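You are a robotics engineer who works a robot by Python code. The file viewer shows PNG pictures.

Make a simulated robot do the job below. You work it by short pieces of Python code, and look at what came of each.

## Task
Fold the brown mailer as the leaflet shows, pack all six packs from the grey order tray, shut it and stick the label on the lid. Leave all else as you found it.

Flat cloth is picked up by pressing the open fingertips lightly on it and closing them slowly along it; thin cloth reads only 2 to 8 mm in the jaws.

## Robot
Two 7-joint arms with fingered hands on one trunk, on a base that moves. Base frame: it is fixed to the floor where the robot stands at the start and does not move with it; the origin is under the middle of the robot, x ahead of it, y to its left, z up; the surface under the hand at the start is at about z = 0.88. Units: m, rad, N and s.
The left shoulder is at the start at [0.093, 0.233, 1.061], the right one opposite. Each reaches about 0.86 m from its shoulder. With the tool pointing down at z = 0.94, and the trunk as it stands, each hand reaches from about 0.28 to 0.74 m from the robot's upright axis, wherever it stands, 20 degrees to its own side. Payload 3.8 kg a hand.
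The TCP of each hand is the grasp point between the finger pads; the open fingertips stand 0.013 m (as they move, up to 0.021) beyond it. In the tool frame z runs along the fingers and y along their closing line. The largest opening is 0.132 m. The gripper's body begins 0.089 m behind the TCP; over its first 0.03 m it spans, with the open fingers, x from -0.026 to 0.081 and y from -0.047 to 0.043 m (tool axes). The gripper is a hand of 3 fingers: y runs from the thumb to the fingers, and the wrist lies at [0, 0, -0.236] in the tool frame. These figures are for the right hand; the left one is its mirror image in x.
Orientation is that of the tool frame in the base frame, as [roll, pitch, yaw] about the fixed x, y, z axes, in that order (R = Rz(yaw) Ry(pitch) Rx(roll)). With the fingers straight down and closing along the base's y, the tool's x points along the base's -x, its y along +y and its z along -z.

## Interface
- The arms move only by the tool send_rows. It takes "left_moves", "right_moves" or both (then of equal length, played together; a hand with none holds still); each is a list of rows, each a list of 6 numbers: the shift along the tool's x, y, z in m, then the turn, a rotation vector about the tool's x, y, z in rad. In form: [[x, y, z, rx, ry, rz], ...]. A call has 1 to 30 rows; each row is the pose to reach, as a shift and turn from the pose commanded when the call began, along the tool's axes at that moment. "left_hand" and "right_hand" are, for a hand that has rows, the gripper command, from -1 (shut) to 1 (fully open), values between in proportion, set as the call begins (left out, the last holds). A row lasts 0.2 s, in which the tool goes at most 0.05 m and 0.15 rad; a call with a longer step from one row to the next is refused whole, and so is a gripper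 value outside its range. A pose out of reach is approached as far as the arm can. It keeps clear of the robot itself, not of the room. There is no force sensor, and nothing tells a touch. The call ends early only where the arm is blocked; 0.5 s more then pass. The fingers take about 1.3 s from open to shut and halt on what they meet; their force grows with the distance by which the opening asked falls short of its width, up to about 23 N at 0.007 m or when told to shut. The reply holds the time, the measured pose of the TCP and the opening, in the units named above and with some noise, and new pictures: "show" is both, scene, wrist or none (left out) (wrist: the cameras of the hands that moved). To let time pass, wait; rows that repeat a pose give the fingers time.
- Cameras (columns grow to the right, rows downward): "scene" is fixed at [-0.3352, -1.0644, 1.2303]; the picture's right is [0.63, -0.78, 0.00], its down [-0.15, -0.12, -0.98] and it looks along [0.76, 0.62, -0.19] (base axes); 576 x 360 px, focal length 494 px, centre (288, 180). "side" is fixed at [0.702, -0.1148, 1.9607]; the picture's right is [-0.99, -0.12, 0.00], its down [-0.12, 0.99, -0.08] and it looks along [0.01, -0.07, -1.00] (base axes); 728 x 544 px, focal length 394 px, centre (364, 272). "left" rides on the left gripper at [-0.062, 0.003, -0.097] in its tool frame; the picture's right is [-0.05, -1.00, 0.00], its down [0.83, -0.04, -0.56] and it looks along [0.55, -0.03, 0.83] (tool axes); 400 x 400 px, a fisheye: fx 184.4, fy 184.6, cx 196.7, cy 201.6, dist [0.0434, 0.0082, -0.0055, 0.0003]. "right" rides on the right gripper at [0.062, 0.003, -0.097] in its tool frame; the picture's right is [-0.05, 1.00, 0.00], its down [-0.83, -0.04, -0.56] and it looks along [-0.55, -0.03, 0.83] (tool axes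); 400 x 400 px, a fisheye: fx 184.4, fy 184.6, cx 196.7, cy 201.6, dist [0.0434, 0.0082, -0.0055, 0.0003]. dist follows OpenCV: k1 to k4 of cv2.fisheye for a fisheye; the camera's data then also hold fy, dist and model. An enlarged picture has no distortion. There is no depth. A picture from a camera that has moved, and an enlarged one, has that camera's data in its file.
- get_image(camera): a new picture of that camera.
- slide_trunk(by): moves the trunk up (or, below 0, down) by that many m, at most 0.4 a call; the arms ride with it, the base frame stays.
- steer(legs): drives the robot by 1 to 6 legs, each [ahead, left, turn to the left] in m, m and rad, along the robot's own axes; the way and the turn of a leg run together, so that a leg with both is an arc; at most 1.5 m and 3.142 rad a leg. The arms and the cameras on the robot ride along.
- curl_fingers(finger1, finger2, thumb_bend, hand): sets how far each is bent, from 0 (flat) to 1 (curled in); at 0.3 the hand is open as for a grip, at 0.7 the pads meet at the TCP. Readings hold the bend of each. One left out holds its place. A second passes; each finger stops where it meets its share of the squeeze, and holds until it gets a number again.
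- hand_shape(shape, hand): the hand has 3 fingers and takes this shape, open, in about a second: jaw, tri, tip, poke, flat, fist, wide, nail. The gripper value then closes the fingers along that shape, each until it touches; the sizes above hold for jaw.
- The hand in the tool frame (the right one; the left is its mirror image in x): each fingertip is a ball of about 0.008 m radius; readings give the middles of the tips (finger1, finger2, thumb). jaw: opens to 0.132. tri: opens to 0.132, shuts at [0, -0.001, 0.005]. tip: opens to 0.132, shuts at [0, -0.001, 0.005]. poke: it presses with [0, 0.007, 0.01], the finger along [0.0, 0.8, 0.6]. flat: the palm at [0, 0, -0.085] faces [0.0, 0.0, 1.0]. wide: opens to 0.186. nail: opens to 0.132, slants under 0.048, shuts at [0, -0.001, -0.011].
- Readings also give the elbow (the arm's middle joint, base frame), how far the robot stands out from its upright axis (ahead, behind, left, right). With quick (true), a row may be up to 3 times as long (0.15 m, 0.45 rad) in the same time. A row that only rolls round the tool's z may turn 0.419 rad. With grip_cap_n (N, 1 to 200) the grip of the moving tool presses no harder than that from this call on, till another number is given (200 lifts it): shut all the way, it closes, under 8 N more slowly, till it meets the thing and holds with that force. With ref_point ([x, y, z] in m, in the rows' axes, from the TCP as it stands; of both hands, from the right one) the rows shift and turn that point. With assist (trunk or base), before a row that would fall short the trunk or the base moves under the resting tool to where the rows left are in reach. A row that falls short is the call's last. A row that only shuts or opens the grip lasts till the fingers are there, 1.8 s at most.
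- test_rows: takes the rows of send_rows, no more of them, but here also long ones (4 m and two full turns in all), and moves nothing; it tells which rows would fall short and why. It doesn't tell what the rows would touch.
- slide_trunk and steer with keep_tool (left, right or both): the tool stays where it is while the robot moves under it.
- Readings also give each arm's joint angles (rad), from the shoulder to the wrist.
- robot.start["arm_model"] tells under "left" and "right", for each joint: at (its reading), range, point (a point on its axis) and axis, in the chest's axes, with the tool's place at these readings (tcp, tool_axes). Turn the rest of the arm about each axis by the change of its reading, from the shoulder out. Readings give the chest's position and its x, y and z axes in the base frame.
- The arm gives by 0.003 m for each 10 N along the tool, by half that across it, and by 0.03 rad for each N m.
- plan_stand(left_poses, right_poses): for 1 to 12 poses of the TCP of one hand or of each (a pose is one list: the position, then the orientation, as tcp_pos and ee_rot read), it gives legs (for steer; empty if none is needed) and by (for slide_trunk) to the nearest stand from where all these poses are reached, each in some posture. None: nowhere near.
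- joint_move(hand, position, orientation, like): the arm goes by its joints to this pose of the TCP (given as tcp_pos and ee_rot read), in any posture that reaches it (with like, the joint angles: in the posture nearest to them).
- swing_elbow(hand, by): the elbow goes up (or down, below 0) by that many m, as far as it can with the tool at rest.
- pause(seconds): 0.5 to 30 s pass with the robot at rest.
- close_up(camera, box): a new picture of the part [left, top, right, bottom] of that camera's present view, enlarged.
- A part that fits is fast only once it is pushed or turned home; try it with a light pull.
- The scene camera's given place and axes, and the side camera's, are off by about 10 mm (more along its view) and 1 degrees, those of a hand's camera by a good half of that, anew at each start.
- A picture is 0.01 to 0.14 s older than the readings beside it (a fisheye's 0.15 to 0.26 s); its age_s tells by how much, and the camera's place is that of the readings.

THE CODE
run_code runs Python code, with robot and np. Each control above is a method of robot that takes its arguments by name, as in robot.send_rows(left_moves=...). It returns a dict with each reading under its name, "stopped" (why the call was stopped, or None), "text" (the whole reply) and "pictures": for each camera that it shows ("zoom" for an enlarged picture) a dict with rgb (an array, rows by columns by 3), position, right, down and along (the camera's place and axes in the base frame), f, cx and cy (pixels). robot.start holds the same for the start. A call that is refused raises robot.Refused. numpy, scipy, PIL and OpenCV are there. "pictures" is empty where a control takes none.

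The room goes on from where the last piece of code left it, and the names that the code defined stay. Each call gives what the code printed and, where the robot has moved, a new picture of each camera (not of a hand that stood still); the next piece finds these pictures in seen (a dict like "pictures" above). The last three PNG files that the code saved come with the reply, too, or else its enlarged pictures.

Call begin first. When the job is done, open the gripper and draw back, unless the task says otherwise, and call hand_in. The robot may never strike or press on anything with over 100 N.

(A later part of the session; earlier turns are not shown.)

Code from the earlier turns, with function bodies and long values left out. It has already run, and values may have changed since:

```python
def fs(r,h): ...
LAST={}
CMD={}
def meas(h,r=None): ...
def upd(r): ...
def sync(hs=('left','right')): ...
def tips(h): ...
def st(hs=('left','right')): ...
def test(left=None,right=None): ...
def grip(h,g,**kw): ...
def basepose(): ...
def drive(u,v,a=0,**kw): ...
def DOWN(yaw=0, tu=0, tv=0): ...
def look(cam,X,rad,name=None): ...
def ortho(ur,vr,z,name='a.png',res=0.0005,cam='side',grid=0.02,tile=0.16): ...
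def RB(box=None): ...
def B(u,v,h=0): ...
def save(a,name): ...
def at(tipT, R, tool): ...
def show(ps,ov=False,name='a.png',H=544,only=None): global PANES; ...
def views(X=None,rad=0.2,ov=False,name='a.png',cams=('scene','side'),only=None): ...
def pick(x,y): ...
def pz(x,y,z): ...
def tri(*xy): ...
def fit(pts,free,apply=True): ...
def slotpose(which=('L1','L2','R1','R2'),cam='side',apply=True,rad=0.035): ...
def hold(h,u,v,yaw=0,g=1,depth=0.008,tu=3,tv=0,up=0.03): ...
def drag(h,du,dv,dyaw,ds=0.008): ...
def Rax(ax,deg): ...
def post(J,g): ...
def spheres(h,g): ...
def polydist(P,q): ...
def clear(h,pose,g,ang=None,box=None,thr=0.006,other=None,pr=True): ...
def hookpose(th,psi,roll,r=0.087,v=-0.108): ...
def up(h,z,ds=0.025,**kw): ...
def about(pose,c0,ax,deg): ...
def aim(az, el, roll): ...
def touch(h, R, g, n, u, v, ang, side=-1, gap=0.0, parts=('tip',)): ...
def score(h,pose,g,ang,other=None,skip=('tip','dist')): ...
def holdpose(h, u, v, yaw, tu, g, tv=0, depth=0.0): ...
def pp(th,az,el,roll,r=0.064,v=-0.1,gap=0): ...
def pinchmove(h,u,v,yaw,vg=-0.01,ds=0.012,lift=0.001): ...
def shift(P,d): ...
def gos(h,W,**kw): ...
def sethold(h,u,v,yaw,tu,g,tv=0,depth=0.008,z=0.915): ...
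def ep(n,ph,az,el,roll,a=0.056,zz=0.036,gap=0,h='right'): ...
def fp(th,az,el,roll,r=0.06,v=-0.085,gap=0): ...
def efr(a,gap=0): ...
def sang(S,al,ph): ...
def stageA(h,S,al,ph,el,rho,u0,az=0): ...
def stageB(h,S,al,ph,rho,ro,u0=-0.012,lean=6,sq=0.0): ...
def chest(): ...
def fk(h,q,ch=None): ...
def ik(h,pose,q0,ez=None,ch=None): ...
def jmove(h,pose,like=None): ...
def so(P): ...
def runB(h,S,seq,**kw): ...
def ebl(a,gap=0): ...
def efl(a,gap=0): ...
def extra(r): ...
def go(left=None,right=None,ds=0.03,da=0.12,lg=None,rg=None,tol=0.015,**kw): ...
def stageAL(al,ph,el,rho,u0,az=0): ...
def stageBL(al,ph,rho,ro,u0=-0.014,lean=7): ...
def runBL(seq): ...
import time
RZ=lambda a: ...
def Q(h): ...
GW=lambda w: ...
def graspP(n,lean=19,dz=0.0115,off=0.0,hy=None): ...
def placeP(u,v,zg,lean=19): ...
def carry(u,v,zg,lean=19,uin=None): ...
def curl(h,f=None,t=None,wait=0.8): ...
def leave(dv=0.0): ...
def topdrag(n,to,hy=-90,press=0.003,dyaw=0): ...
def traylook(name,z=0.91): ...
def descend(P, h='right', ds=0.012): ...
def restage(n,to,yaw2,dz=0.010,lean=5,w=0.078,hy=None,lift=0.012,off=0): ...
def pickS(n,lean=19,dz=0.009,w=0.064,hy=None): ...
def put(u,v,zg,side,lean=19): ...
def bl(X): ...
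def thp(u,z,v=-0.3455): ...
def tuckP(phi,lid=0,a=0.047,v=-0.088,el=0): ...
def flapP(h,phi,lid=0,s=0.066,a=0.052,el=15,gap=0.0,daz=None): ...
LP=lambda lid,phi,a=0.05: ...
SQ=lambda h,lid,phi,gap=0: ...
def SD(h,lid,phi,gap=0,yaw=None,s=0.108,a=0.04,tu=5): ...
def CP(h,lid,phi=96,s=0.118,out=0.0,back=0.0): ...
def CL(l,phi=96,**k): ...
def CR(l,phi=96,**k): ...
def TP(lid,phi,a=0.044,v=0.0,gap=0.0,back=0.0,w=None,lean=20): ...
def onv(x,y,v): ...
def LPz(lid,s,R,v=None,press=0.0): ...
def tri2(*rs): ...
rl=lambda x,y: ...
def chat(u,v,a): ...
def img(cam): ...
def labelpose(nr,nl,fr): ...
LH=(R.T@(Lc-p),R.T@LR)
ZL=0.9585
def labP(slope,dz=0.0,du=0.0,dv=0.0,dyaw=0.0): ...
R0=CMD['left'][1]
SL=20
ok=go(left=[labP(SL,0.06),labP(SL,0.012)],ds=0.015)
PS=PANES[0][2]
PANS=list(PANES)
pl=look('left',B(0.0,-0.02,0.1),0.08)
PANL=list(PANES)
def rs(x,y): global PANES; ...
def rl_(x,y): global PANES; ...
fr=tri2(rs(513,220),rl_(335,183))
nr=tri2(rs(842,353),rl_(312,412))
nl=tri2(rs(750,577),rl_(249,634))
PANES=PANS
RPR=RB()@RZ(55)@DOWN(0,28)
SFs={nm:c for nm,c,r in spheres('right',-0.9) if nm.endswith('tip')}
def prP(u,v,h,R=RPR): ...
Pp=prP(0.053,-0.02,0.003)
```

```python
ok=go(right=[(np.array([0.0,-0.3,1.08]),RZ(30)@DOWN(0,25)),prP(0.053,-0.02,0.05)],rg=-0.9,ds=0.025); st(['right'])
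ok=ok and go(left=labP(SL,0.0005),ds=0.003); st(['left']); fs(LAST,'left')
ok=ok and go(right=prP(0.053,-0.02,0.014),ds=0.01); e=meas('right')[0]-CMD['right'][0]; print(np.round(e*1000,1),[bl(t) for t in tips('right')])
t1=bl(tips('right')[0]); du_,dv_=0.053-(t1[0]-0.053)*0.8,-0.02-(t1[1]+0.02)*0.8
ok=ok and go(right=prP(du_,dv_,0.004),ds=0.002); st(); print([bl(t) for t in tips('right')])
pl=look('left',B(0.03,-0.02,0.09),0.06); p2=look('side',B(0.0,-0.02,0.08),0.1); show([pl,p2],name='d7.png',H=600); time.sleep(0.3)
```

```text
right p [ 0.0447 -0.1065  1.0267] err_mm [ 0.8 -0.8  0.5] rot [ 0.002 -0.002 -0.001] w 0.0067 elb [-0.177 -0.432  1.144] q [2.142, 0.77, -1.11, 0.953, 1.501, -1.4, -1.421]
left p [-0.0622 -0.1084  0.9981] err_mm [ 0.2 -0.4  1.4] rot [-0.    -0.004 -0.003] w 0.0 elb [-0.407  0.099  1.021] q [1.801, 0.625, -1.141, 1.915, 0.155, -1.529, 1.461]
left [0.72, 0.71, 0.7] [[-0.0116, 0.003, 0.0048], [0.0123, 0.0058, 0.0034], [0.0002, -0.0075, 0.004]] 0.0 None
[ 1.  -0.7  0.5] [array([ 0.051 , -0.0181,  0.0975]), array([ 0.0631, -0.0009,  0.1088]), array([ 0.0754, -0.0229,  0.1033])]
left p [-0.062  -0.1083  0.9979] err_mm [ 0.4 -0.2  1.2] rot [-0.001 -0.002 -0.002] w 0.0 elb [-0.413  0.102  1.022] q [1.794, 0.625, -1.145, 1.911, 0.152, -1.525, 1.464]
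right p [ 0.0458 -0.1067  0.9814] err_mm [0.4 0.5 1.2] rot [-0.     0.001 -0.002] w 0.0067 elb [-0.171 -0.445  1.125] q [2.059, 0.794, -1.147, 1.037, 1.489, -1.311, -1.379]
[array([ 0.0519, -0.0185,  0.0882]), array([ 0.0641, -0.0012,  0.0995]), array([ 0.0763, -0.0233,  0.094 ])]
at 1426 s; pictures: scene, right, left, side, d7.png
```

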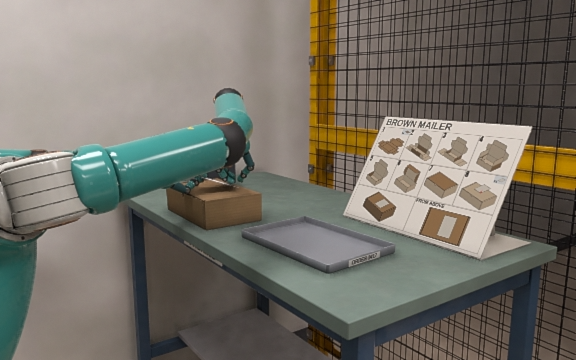

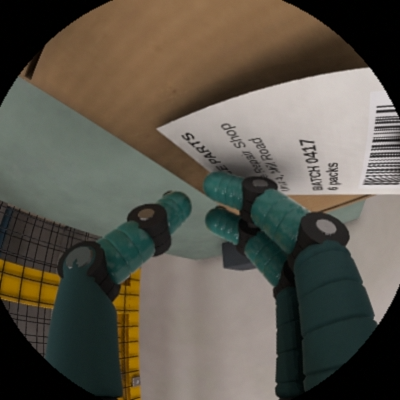

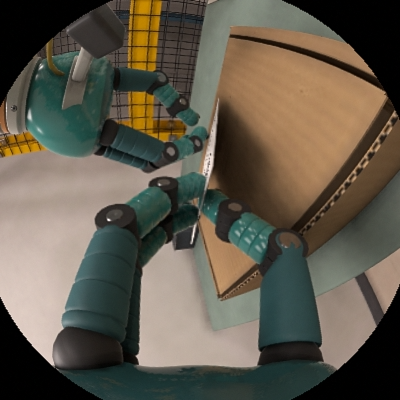

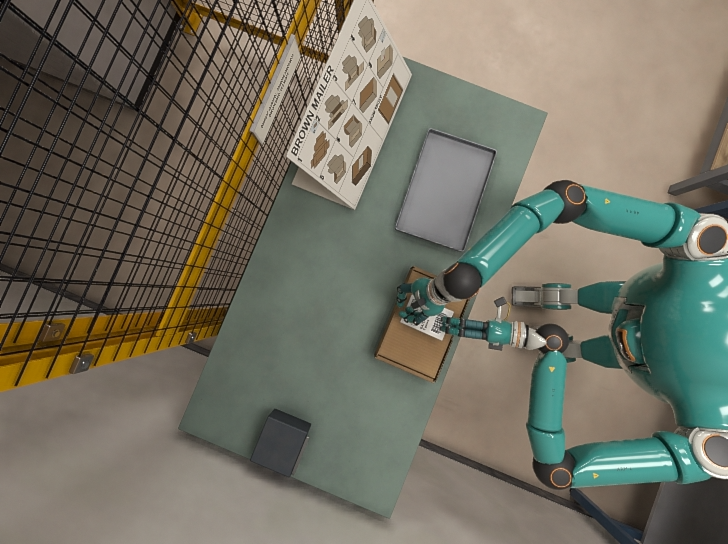

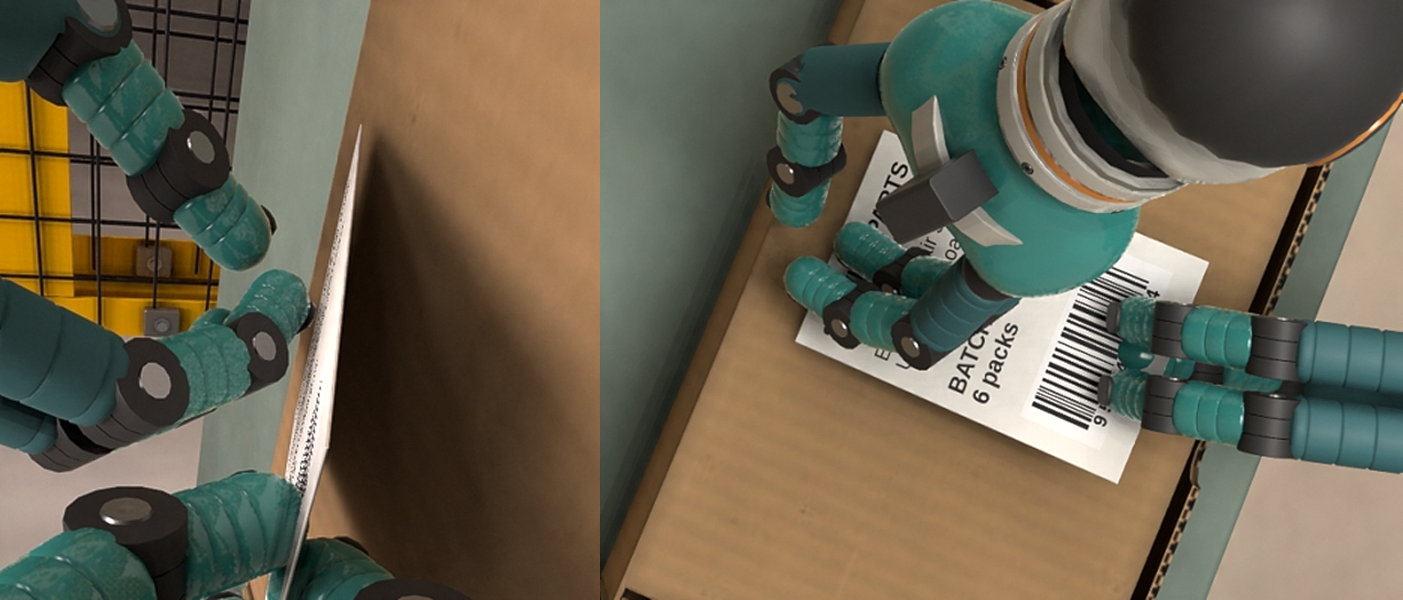

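```python
ok=go(left=labP(SL,-0.0015),right=prP(du_,dv_,0.001),ds=0.001) and go(right=prP(du_,dv_,-0.001),ds=0.001); st(); fs(LAST,'left'); print([bl(t) for t in tips('right')])
pl=look('left',B(0.03,-0.02,0.09),0.06); p2=look('right',B(0.03,-0.04,0.08),0.06); show([pl,p2],name='d7.png',H=600); time.sleep(0.3)
```

```text
left p [-0.063  -0.1089  0.9953] err_mm [-0.6 -0.9  0.6] rot [-0.     0.    -0.005] w 0.0 elb [-0.409  0.101  1.023] q [1.791, 0.621, -1.148, 1.913, 0.147, -1.527, 1.466]
right p [ 0.0458 -0.1064  0.9774] err_mm [0.4 0.8 2.2] rot [ 0.001 -0.    -0.002] w 0.0068 elb [-0.167 -0.445  1.124] q [2.053, 0.794, -1.147, 1.042, 1.485, -1.306, -1.377]
left [0.72, 0.71, 0.7] [[-0.0116, 0.003, 0.0048], [0.0123, 0.0058, 0.0034], [0.0002, -0.0075, 0.004]] 0.0 None
[array([ 0.052 , -0.0181,  0.0842]), array([ 0.0641, -0.0009,  0.0955]), array([ 0.0763, -0.023 ,  0.09  ])]
at 1427 s; pictures: scene, right, side, d7.png
```

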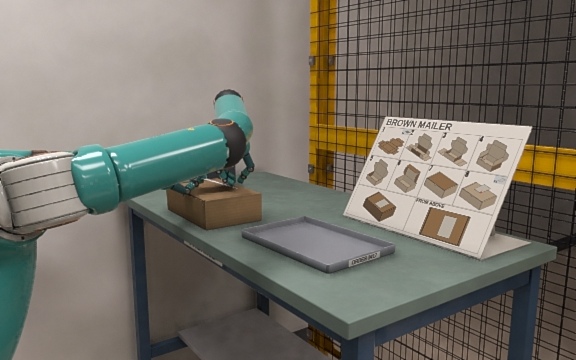

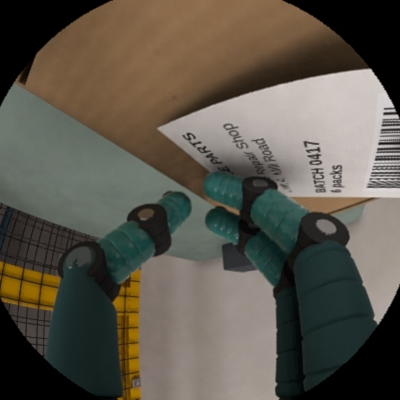

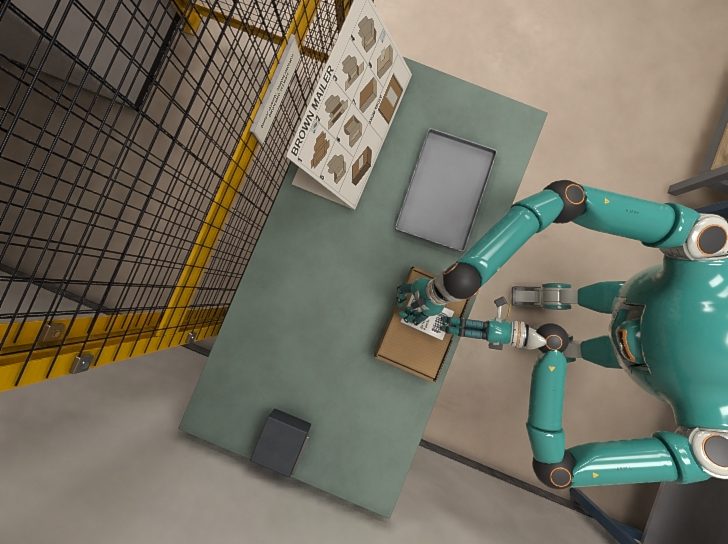

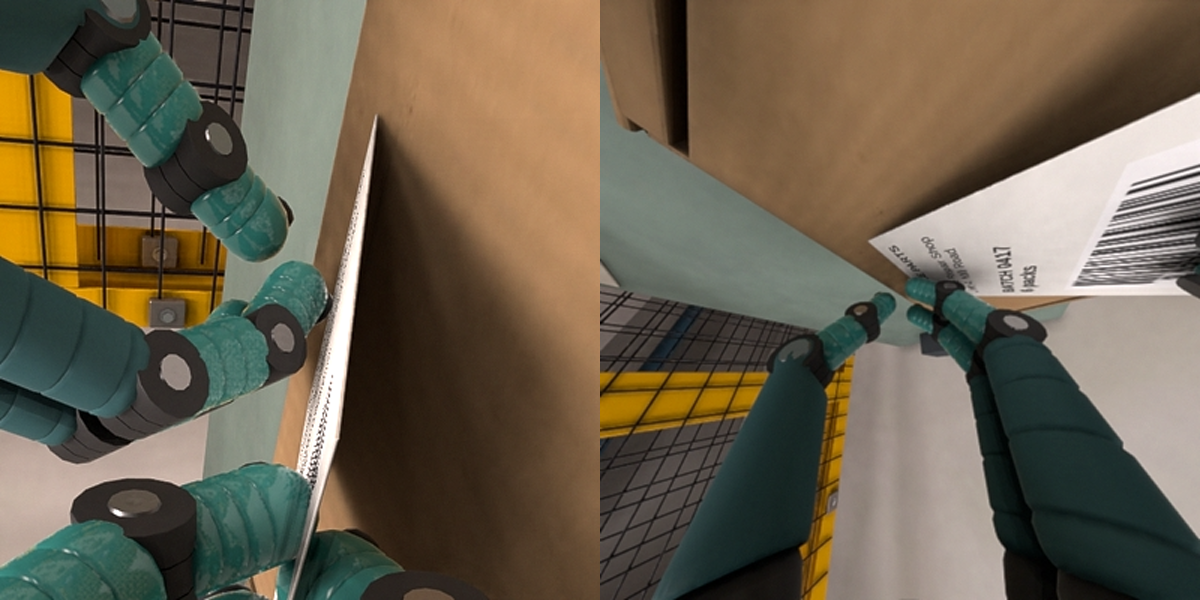

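```python
grip('left',GW(0.006)); fs(LAST,'left'); print([bl(t) for t in tips('left')])
p1=look('left',B(0.0,-0.02,0.09),0.08)
P=CMD['left']; WL=[shift(P,d) for d in ((-0.008,0,0),(-0.016,0,-0.003),(-0.026,0,-0.005),(-0.045,0,0.0))]
for w in WL: clear('left',w,GW(0.006),thr=0.006)
WR=[prP(du_,dv_,h) for h in (-0.0015,-0.002,-0.003,-0.003)]
ok=go(left=WL,right=WR,ds=0.003); st(); print([bl(t) for t in tips('right')])
p2=look('left',B(0.0,-0.02,0.08),0.08); p3=look('side',B(0.0,-0.02,0.08),0.1); show([p1,p2,p3],name='d7.png',H=520); time.sleep(0.3)
```

```text
left [0.7, 0.69, 0.68] [[-0.012, 0.0073, 0.005], [0.0125, 0.0098, 0.0046], [-0.0002, -0.0118, 0.004]] 0.0039 None
[array([-0.0335, -0.0317,  0.1181]), array([-0.0401, -0.008 ,  0.1196]), array([-0.0424, -0.0228,  0.0995])]
    
    
    
    
left p [-0.1079 -0.1094  0.9945] err_mm [-0.5 -2.1 -0.2] rot [-0.     0.    -0.005] w 0.0066 elb [-0.421  0.115  1.02 ] q [1.763, 0.668, -1.148, 2.091, 0.138, -1.648, 1.491]
right p [ 0.0456 -0.107   0.977 ] err_mm [0.1 0.3 3.8] rot [ 0.005 -0.004 -0.002] w 0.0065 elb [-0.17  -0.446  1.117] q [2.051, 0.798, -1.143, 1.045, 1.485, -1.304, -1.375]
[array([ 0.0518, -0.0187,  0.0837]), array([ 0.0638, -0.0015,  0.0952]), array([ 0.0761, -0.0235,  0.0896])]
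at 1432 s; pictures: scene, left, side, d7.png
```

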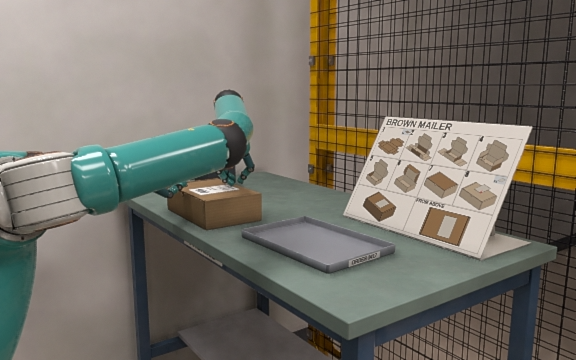

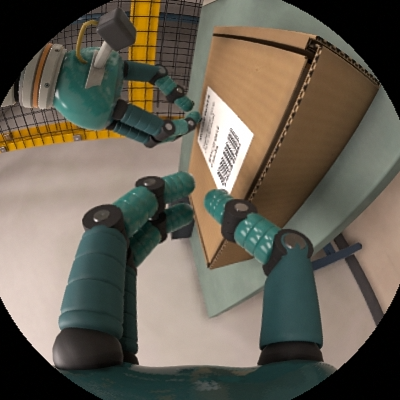

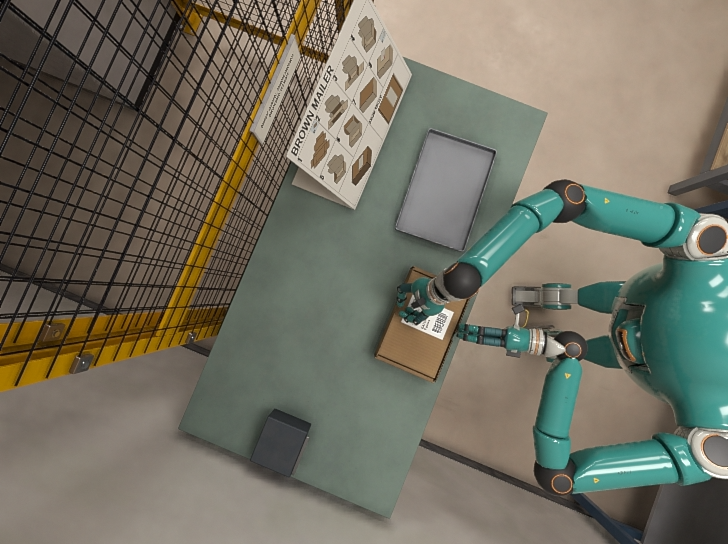

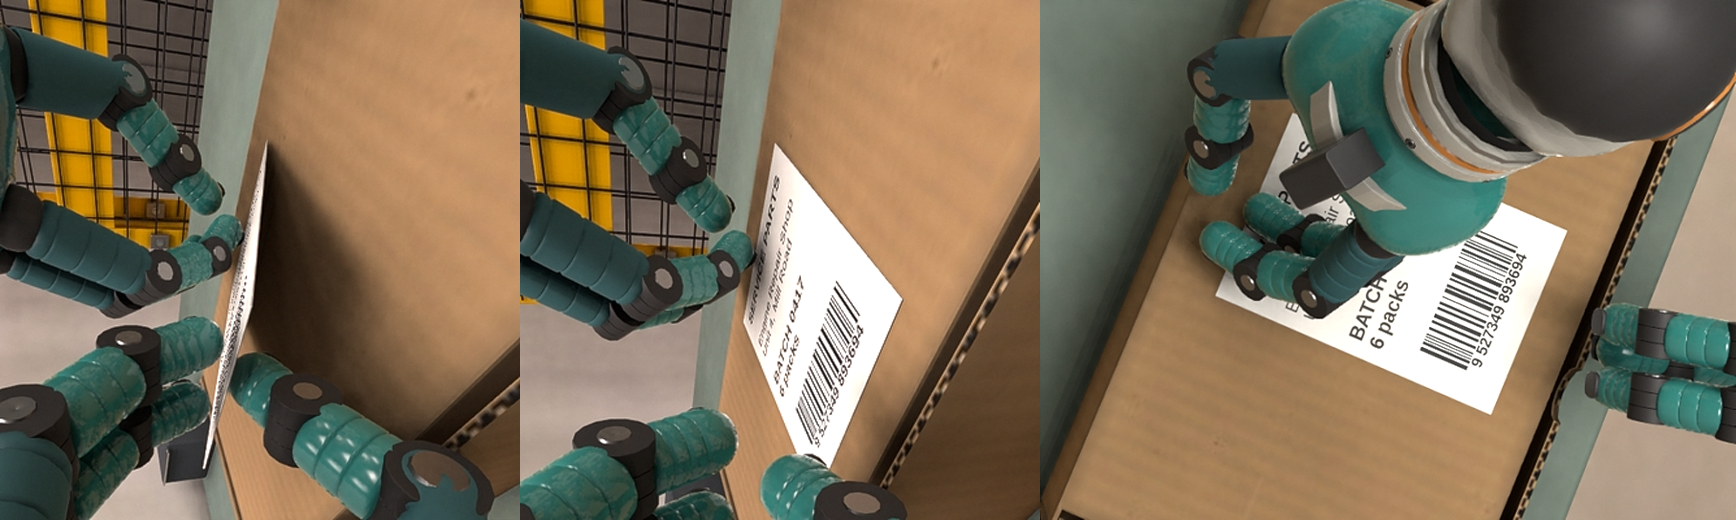

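```python
upd(robot.pause(seconds=1.0))
P=CMD['left']; W=[(P[0]+[-0.02,0.03,0.04],P[1]),(np.array([-0.10,0.12,1.06]),RZ(-10)@P[1])]
r=test(left=W)
if r['text'].startswith('every'): ok=go(left=W,ds=0.025)
st(['left'])
ok=go(right=prP(du_,dv_,0.012),ds=0.005)
def press(u,v,extra):
    if not go(right=prP(u+0.0015,v-0.0015,0.012),ds=0.015): return False
    if not go(right=[prP(u+0.0015,v-0.0015,0.002),prP(u+0.0015,v-0.0015,-extra)],ds=0.003): return False
    upd(robot.pause(seconds=1.2)); print((u,v),'err',np.round((meas('right')[0]-CMD['right'][0])*1000,1),bl(tips('right')[0]))
    return go(right=prP(u+0.0015,v-0.0015,0.012),ds=0.006)
for u,v,x in ((0.025,-0.02,0.004),(0.0,-0.02,0.005),(0.042,0.004,0.0035),(0.042,-0.044,0.0035)):
    ok=ok and press(u,v,x)
p1=look('scene',B(0.0,-0.02,0.07),0.11); p3=look('side',B(0.0,-0.02,0.08),0.15); show([p1,p3],name='d7.png'); time.sleep(0.3)
```

```text
every row is in reach
left fingertips at the last pose, as now bent (base frame): [[0.534, 0.145, 1.07], [0.538, 0.168, 1.069], [0.529, 0.157, 1.047]]
left p [-0.1011  0.1189  1.0623] err_mm [-1.1 -1.1  2.3] rot [ 0.003 -0.001  0.002] w 0.0066 elb [-0.587  0.238  1.083] q [1.655, 1.354, -0.929, 1.962, 0.627, -0.782, 1.124]
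(0.025, -0.02) err [0.8 1.2 3.8] [ 0.0243 -0.0182  0.0825]
(0.0, -0.02) err [1.8 1.6 3.1] [ 0.0006 -0.0168  0.081 ]
(0.042, 0.004) err [1.2 1.7 3.3] [0.0407 0.007  0.083 ]
(0.042, -0.044) err [0.9 1.4 3.2] [ 0.0417 -0.042   0.0823]
at 1457 s; pictures: scene, right, left, side, d7.png
```

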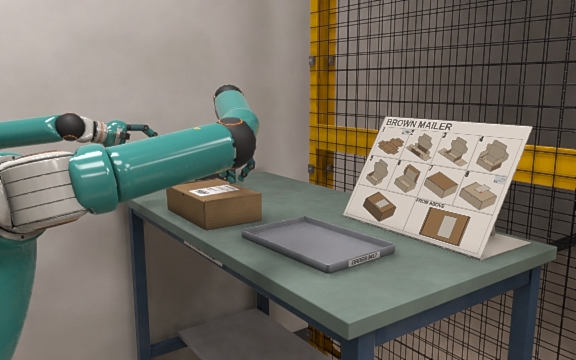

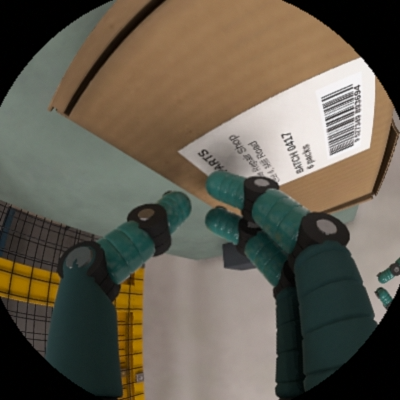

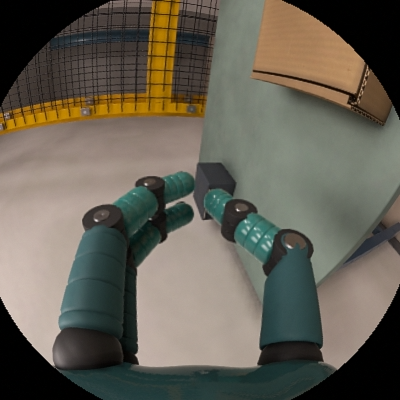

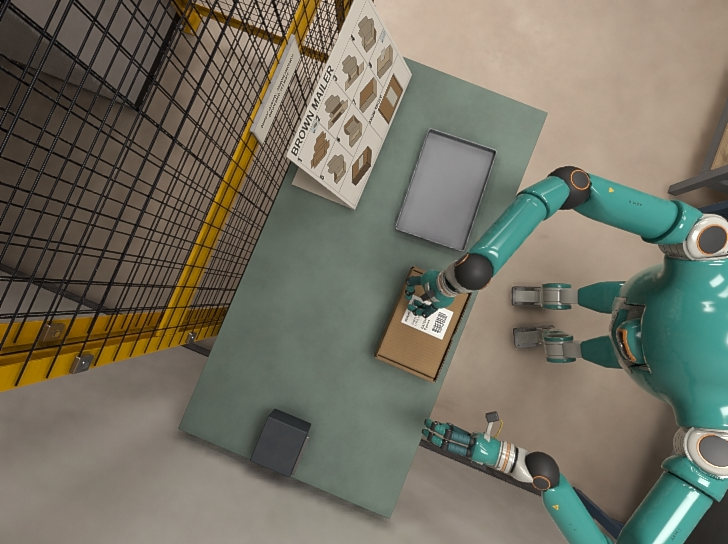

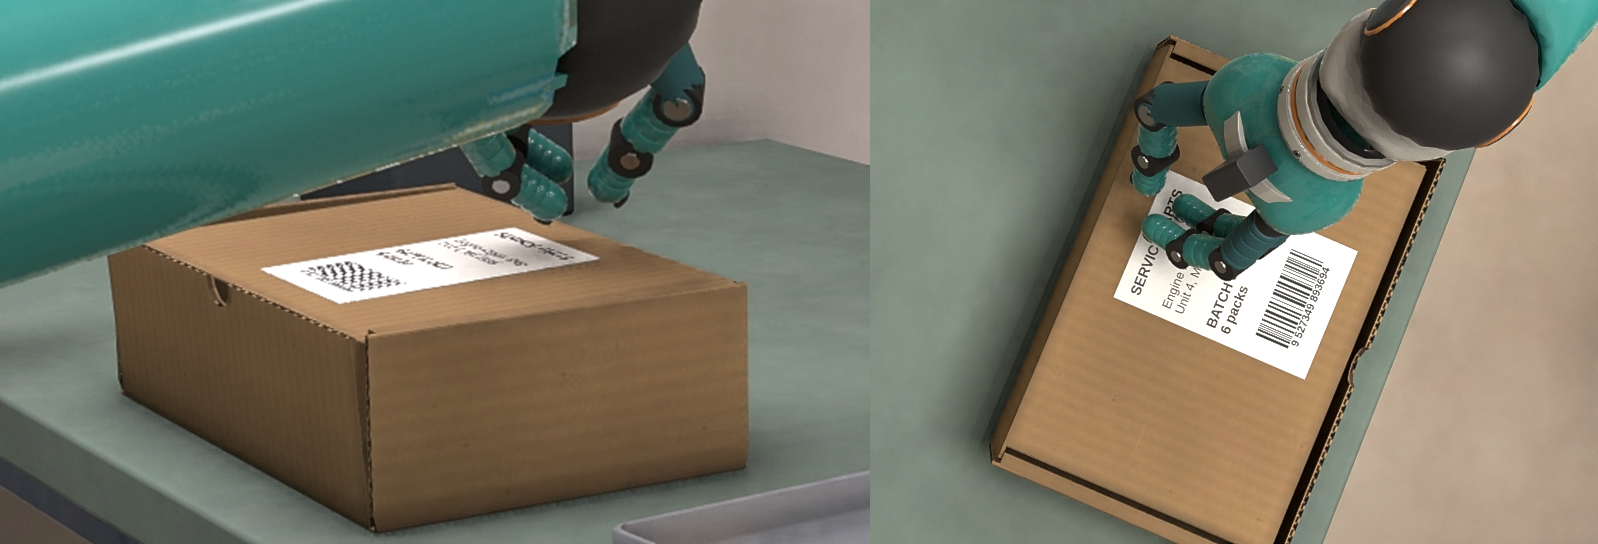

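```python
for u,v,x in ((-0.025,-0.02,0.0075),(-0.043,0.004,0.008),(-0.043,-0.044,0.008),(0.0,0.006,0.0065),(0.0,-0.046,0.0065),(0.0,-0.02,0.0075)):
    ok=ok and press(u,v,x)
P=CMD['right']; ok=go(right=[(P[0]+[0,0,0.05],P[1]),(np.array([-0.08,-0.36,1.10]),RZ(20)@DOWN(0,20))],ds=0.025); st()
views(B(0,0,0.07),0.15,cams=('side',),name='d8.png'); PS=PANES[0][2]; show([PS],name='d8.png',H=900); PANS=list(PANES)
p1=look('scene',B(0.0,0,0.05),0.11); show([p1],name='d7.png',H=700); time.sleep(0.3)
```

```text
(-0.025, -0.02) err [1.1 0.1 4.7] [-0.0255 -0.0197  0.0798]
(-0.043, 0.004) err [1.1 0.7 4.7] [-0.0435  0.0054  0.0791]
(-0.043, -0.044) err [ 0.6 -0.   4.4] [-0.0435 -0.0433  0.0788]
(0.0, 0.006) err [-1.1  0.3  4.6] [-0.0015  0.0062  0.0812]
(0.0, -0.046) err [ 0.3 -0.3  3.7] [-0.0014 -0.045   0.08  ]
(0.0, -0.02) err [-0.3  1.2  5. ] [-0.0026 -0.0174  0.0803]
left p [-0.101   0.1176  1.0614] err_mm [-1.  -2.4  1.4] rot [ 0.002 -0.002  0.004] w 0.0066 elb [-0.586  0.238  1.081] q [1.618, 1.339, -0.909, 1.96, 0.611, -0.784, 1.121]
right p [-0.0813 -0.3587  1.0997] err_mm [-1.3  1.3 -0.3] rot [ 0.002 -0.002  0.   ] w 0.0068 elb [-0.22  -0.645  1.189] q [2.161, 1.461, -1.004, 1.845, 1.712, -1.808, -0.583]
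at 1492 s; pictures: scene, right, side, d8.png, d7.png
```

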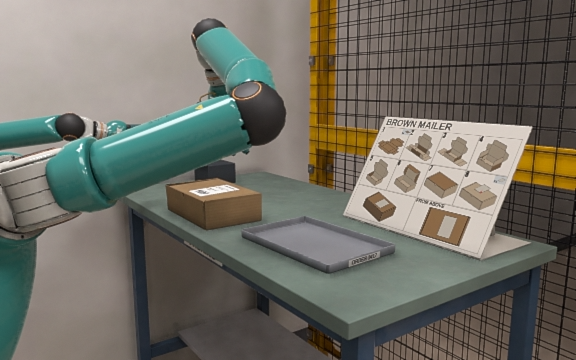

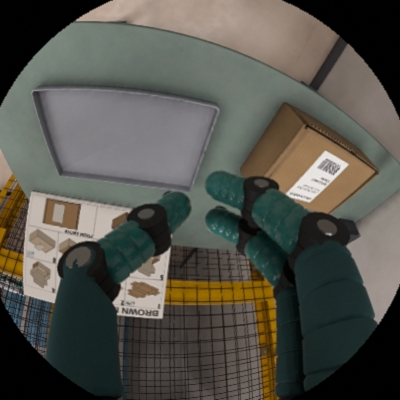

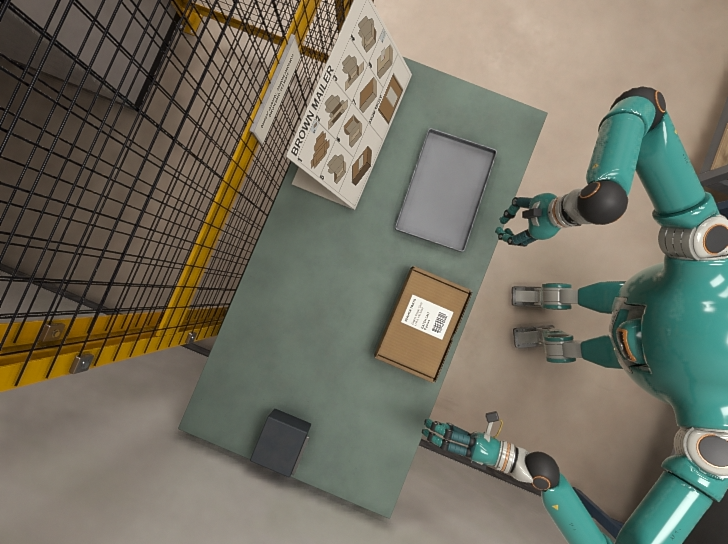

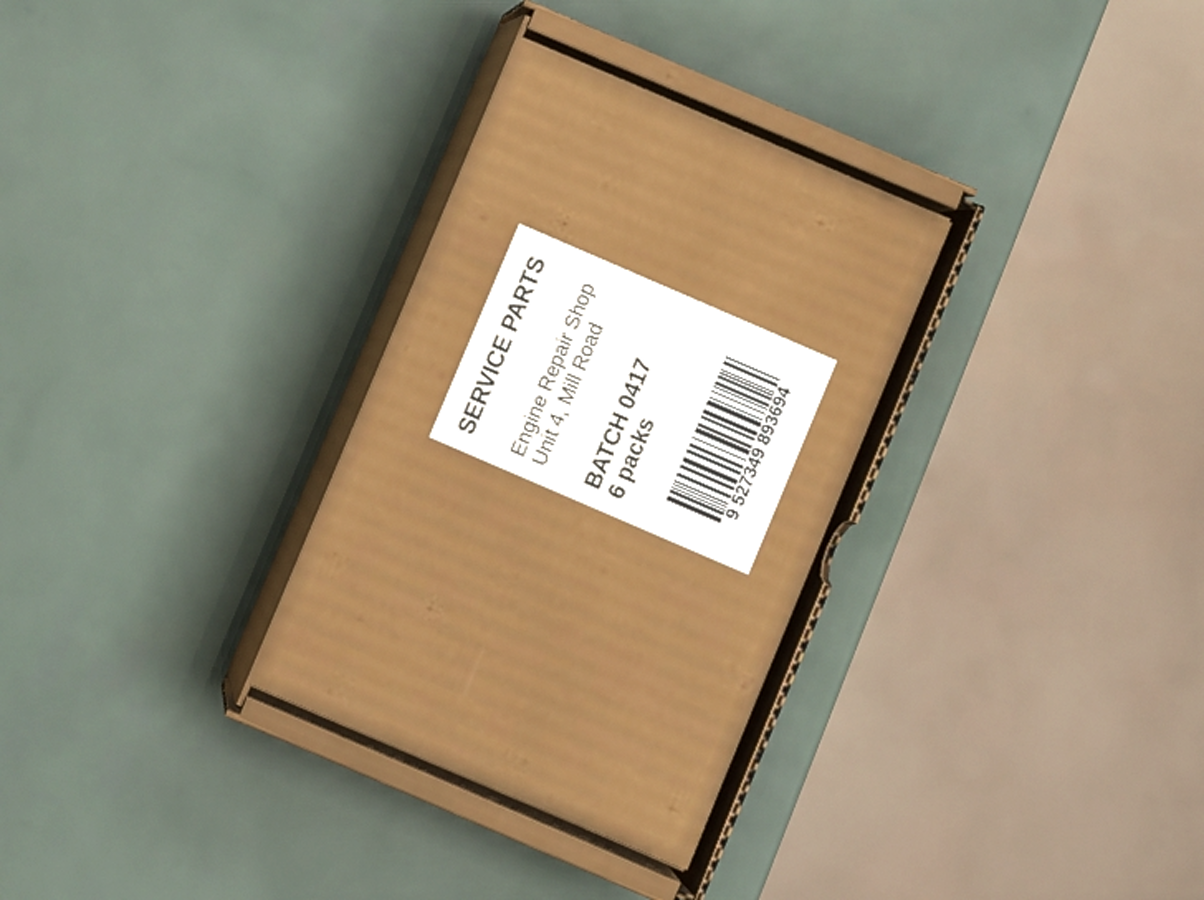

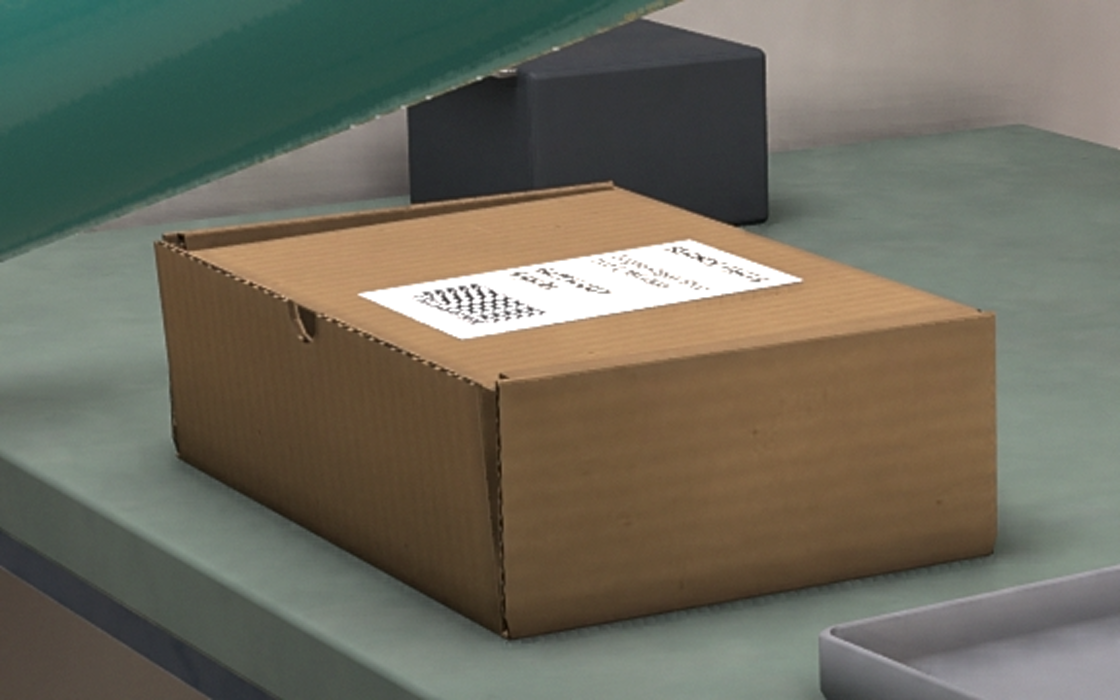

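```python
PANES=PANS
print('label',[bl(pz(x,y,z)) for x,y,z in ((519,223,0.958),(837,360,0.9545),(749,574,0.9545),(429,437,0.958))])
print('outer',[bl(pz(x,y,0.9585)) for x,y in ((528,1),(977,190),(226,713))])
before=PS['rgb'].copy()
wq=0.11; Sq={nm:c for nm,c,r in spheres('right',GW(wq)) if nm.endswith('tip')}
Rq=RB()@RZ(-90)@Rax([0,1,0],-18)@np.diag([-1.,1,-1]); Rq=Rax(RB()[:,1],12)@Rq
low=min(Sq,key=lambda n:(Rq@Sq[n])[2]); print(low,{n:np.round(Rq@c,3) for n,c in Sq.items()},Rq[:,2])
def rubP(u,v,h):
    X=B(u,v); X[2]=0.9565+0.008+h; return at(X,Rq,Sq[low])
clear('right',rubP(0.0,-0.02,0),GW(wq),thr=0.008)
r=test(right=[rubP(0,-0.02,0.06),rubP(0,-0.02,0)])
```

```text
label [array([ 0.0543, -0.0575,  0.0745]), array([-0.0589, -0.0574,  0.071 ]), array([-0.0589,  0.0181,  0.071 ]), array([0.0544, 0.0181, 0.0745])]
outer [array([ 0.0797, -0.1258,  0.075 ]), array([-0.0791, -0.1263,  0.075 ]), array([0.0804, 0.1258, 0.075 ])]
f1tip {'f1tip': array([ 0.059,  0.009, -0.022]), 'f2tip': array([ 0.06 , -0.014, -0.014]), 'thtip': array([-0.063, -0.   ,  0.009])} [-0.2032 -0.3055 -0.9303]
    f1tip/lid:-3 f1dist/lid:1 f2tip/lid:4
right hand would fall short: row 1, 2 (row 1: joint 3, 6 at its end (1 is at the shoulder); short by 0.046 m and 0.349 rad; no clear posture reaches the last pose from here; it does with the base 0.1 m ahead and 0.0 to the left; it does with the tool turned by [0.262, -0.454, 0.035] rad about the base axes; with assist the robot looks for a place from which the rows are in reach)
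right fingertips at the last pose, as now bent (base frame): [[0.499, -0.068, 0.976], [0.493, -0.09, 0.983], [0.473, -0.072, 0.986]]
at 1492 s; pictures: scene, side
```

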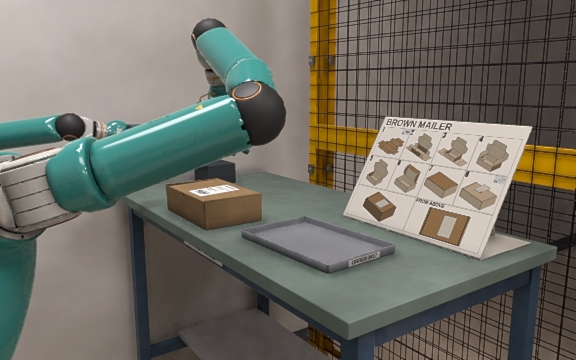

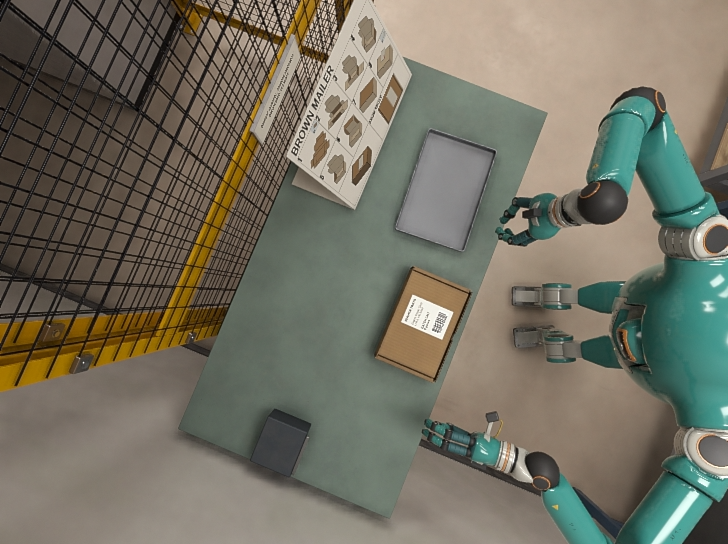

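```python
wq=0.07; Sq={nm:c for nm,c,r in spheres('right',GW(wq)) if nm.endswith('tip')}
Rq=RB()@RZ(45)@DOWN(0,35); low='f1tip'; print({n:np.round(Rq@c,3) for n,c in Sq.items()})
clear('right',rubP(0.015,-0.02,0),GW(wq),thr=0.008)
r=test(right=[rubP(0.015,-0.02,0.06),rubP(0.015,-0.02,0)])
if r['text'].startswith('every'):
    ok=go(right=[rubP(0.015,-0.025,0.07),rubP(0.015,-0.025,0.012)],rg=GW(wq),ds=0.02) and go(right=[rubP(0.015,-0.025,0.002),rubP(0.015,-0.025,-0.003)],ds=0.003); st(['right']); print(bl(tips('right')[0]))
    ok=ok and go(right=rubP(0.015,-0.013,-0.003),ds=0.002); st(['right']); print(bl(tips('right')[0]))
    ok=go(right=[rubP(0.015,-0.013,0.012),rubP(0.015,-0.013,0.06)],ds=0.008) and go(right=(np.array([-0.08,-0.36,1.10]),RZ(20)@DOWN(0,20)),ds=0.03)
views(B(0,0,0.07),0.15,cams=('side',),name='d8.png'); PS2=PANES[0][2]; show([PS2],name='d8.png',H=900); time.sleep(0.3)
```

```text
{'f1tip': array([-0.034,  0.026, -0.011]), 'f2tip': array([-0.02 ,  0.04 ,  0.002]), 'thtip': array([ 0.032, -0.03 , -0.004])}
    f1tip/lid:-3 f1dist/lid:0 thtip/lid:5 thtip/back:5
every row is in reach
right fingertips at the last pose, as now bent (base frame): [[0.574, -0.114, 0.966], [0.592, -0.105, 0.979], [0.594, -0.131, 0.973]]
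right p [ 0.0298 -0.1378  0.9763] err_mm [0.4 0.8 3.3] rot [ 0.008 -0.003 -0.003] w 0.0703 elb [-0.165 -0.513  1.118] q [1.972, 0.983, -1.157, 1.44, 1.318, -1.211, -0.969]
[ 0.0156 -0.0235  0.082 ]
right p [ 0.031  -0.1273  0.9752] err_mm [ 1.3 -0.7  2.2] rot [ 0.009 -0.001 -0.001] w 0.0703 elb [-0.166 -0.501  1.115] q [1.981, 0.948, -1.157, 1.403, 1.314, -1.215, -0.972]
[ 0.0165 -0.013   0.081 ]
at 1503 s; pictures: scene, right, side, d8.png
```

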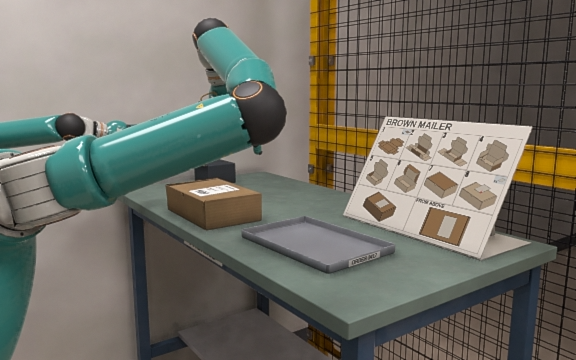

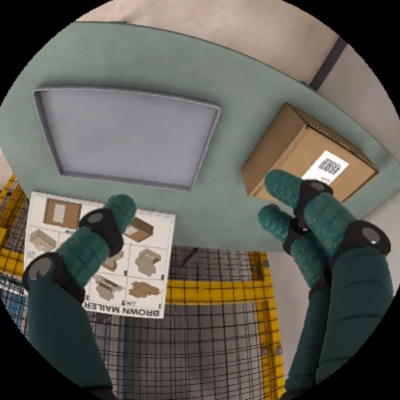

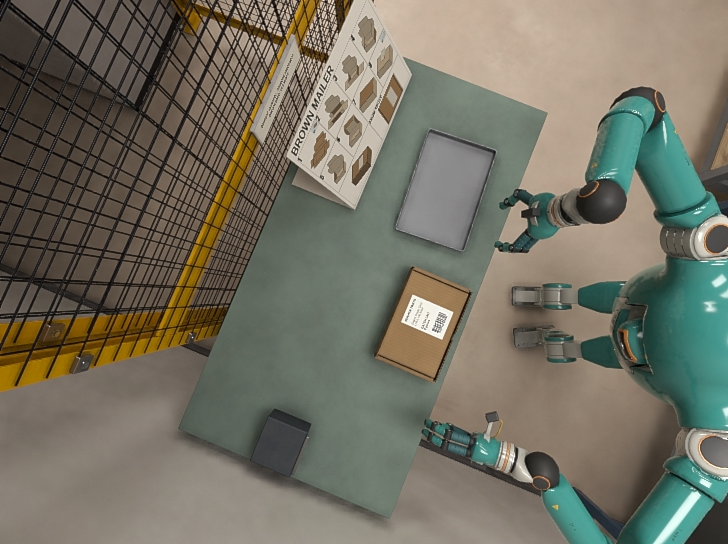

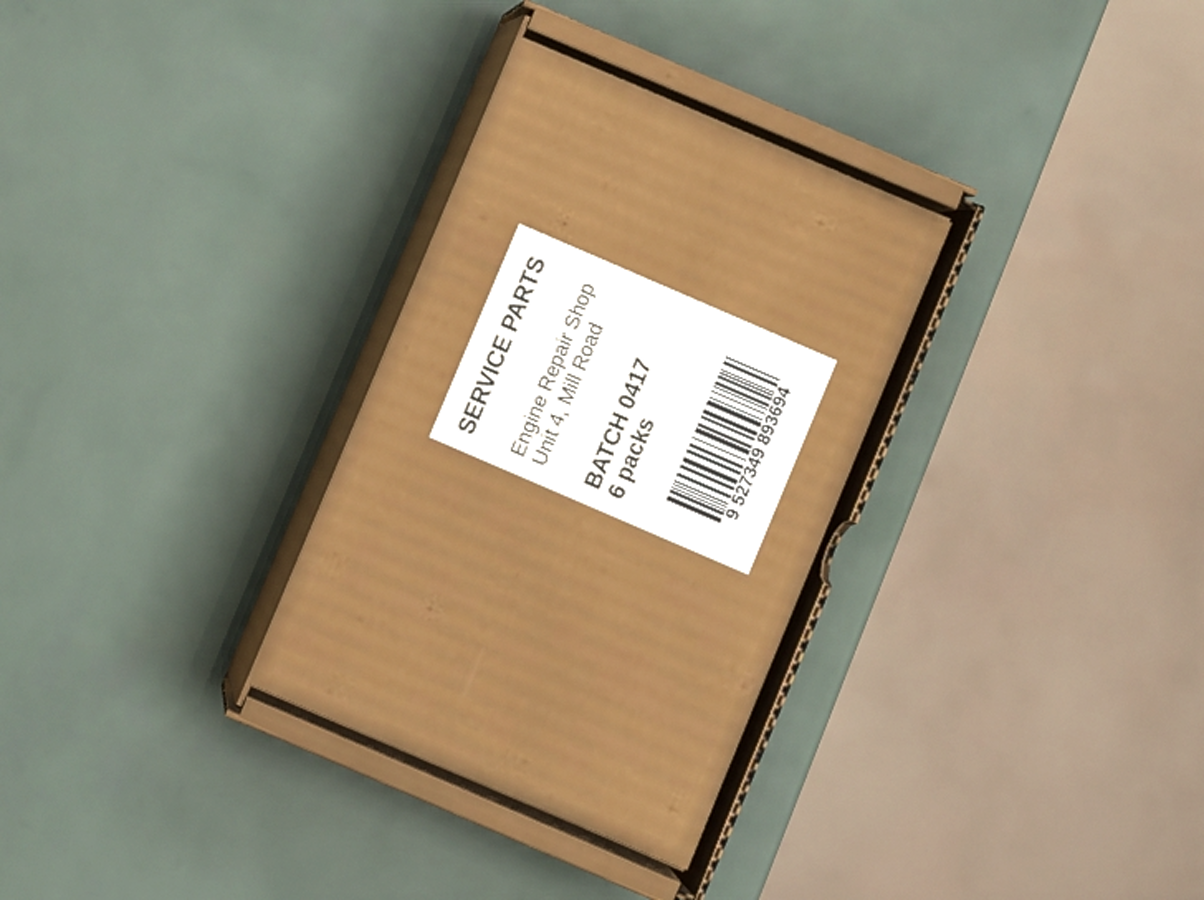

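```python
PL=CMD['left']; PR=CMD['right']
WL=(np.array([-0.14,0.19,1.13]),PL[1]); WR=(np.array([-0.17,-0.42,1.12]),PR[1])
r=test(left=WL,right=WR)
if r['text'].startswith('every'): ok=go(left=WL,right=WR,lg=1,rg=1,ds=0.02,grip_cap_n=200)
upd(robot.pause(seconds=30)); st()
views(B(0,-0.1,0.04),0.3,cams=('scene','side'),name='d8.png')
ortho((-0.08,0.17),(-0.64,-0.26),0.91,'d7.png',res=0.0005); time.sleep(0.3)
```

```text
every row is in reach
left fingertips at the last pose, as now bent (base frame): [[0.515, 0.223, 1.14], [0.519, 0.247, 1.139], [0.51, 0.235, 1.117]]
right fingertips at the last pose, as now bent (base frame): [[0.303, -0.299, 1.11], [0.326, -0.298, 1.119], [0.32, -0.386, 1.116]]
left p [-0.1391  0.1902  1.1298] err_mm [ 0.9  0.2 -0.2] rot [ 0.003 -0.002  0.004] w 0.1317 elb [-0.651  0.245  1.129] q [1.681, 1.566, -0.895, 1.887, 1.005, -0.63, 0.843]
right p [-0.1701 -0.4188  1.1202] err_mm [-0.1  1.2  0.2] rot [0.001 0.001 0.001] w 0.1318 elb [-0.264 -0.708  1.199] q [2.155, 1.679, -0.846, 2.119, 1.932, -1.873, -0.461]
at 1535 s; pictures: scene, right, left, side, d8.png, d7.png
```

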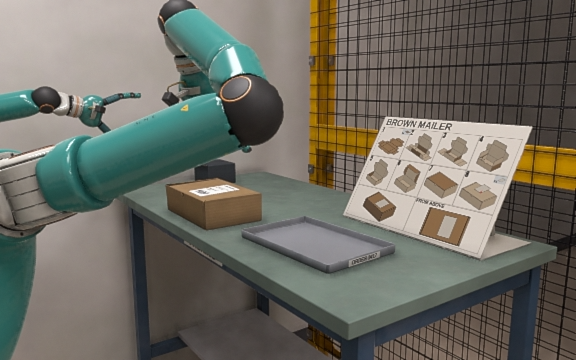

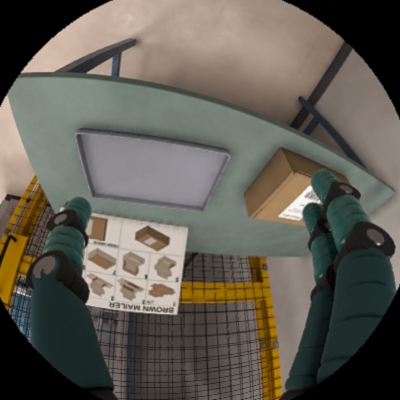

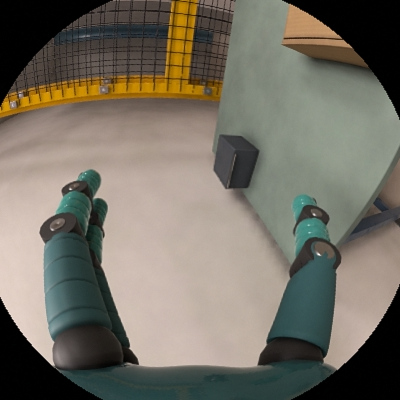

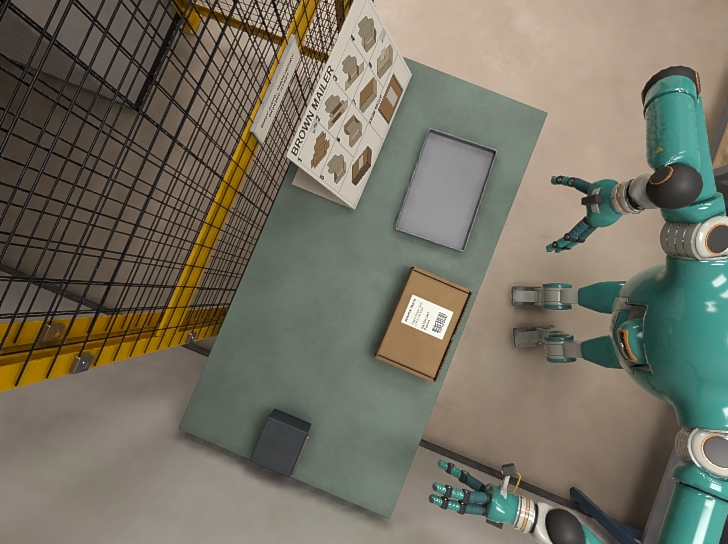

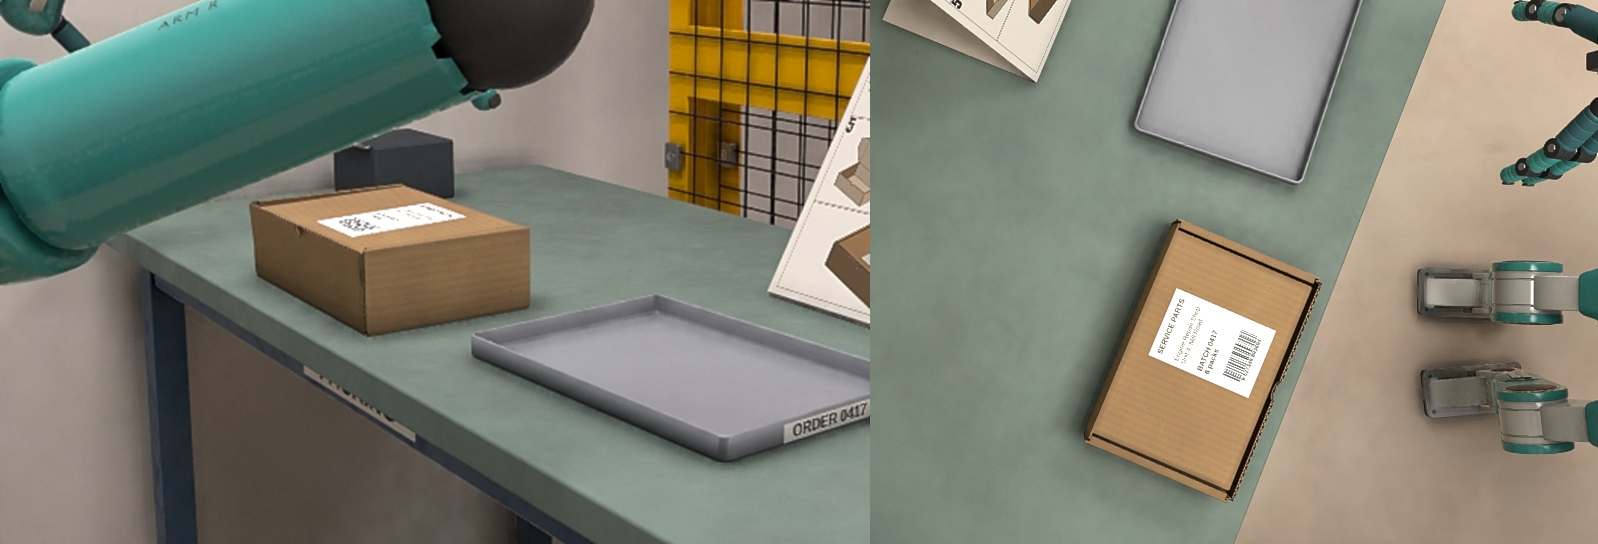

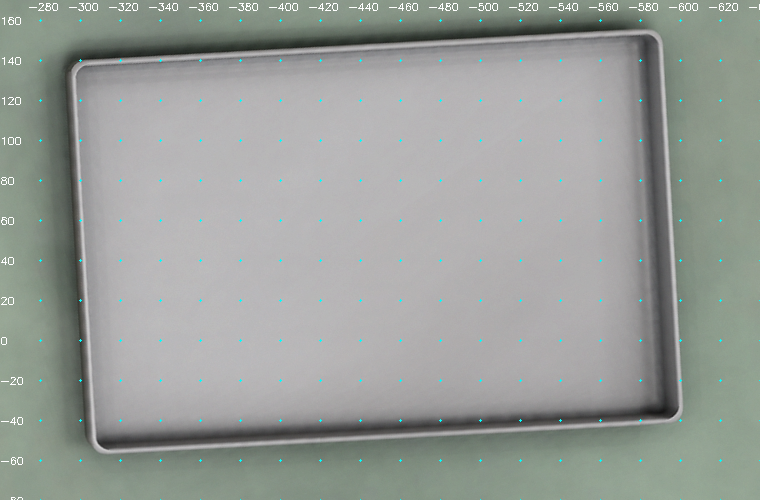

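Request:
hand_in()

```text
Handed in.
```

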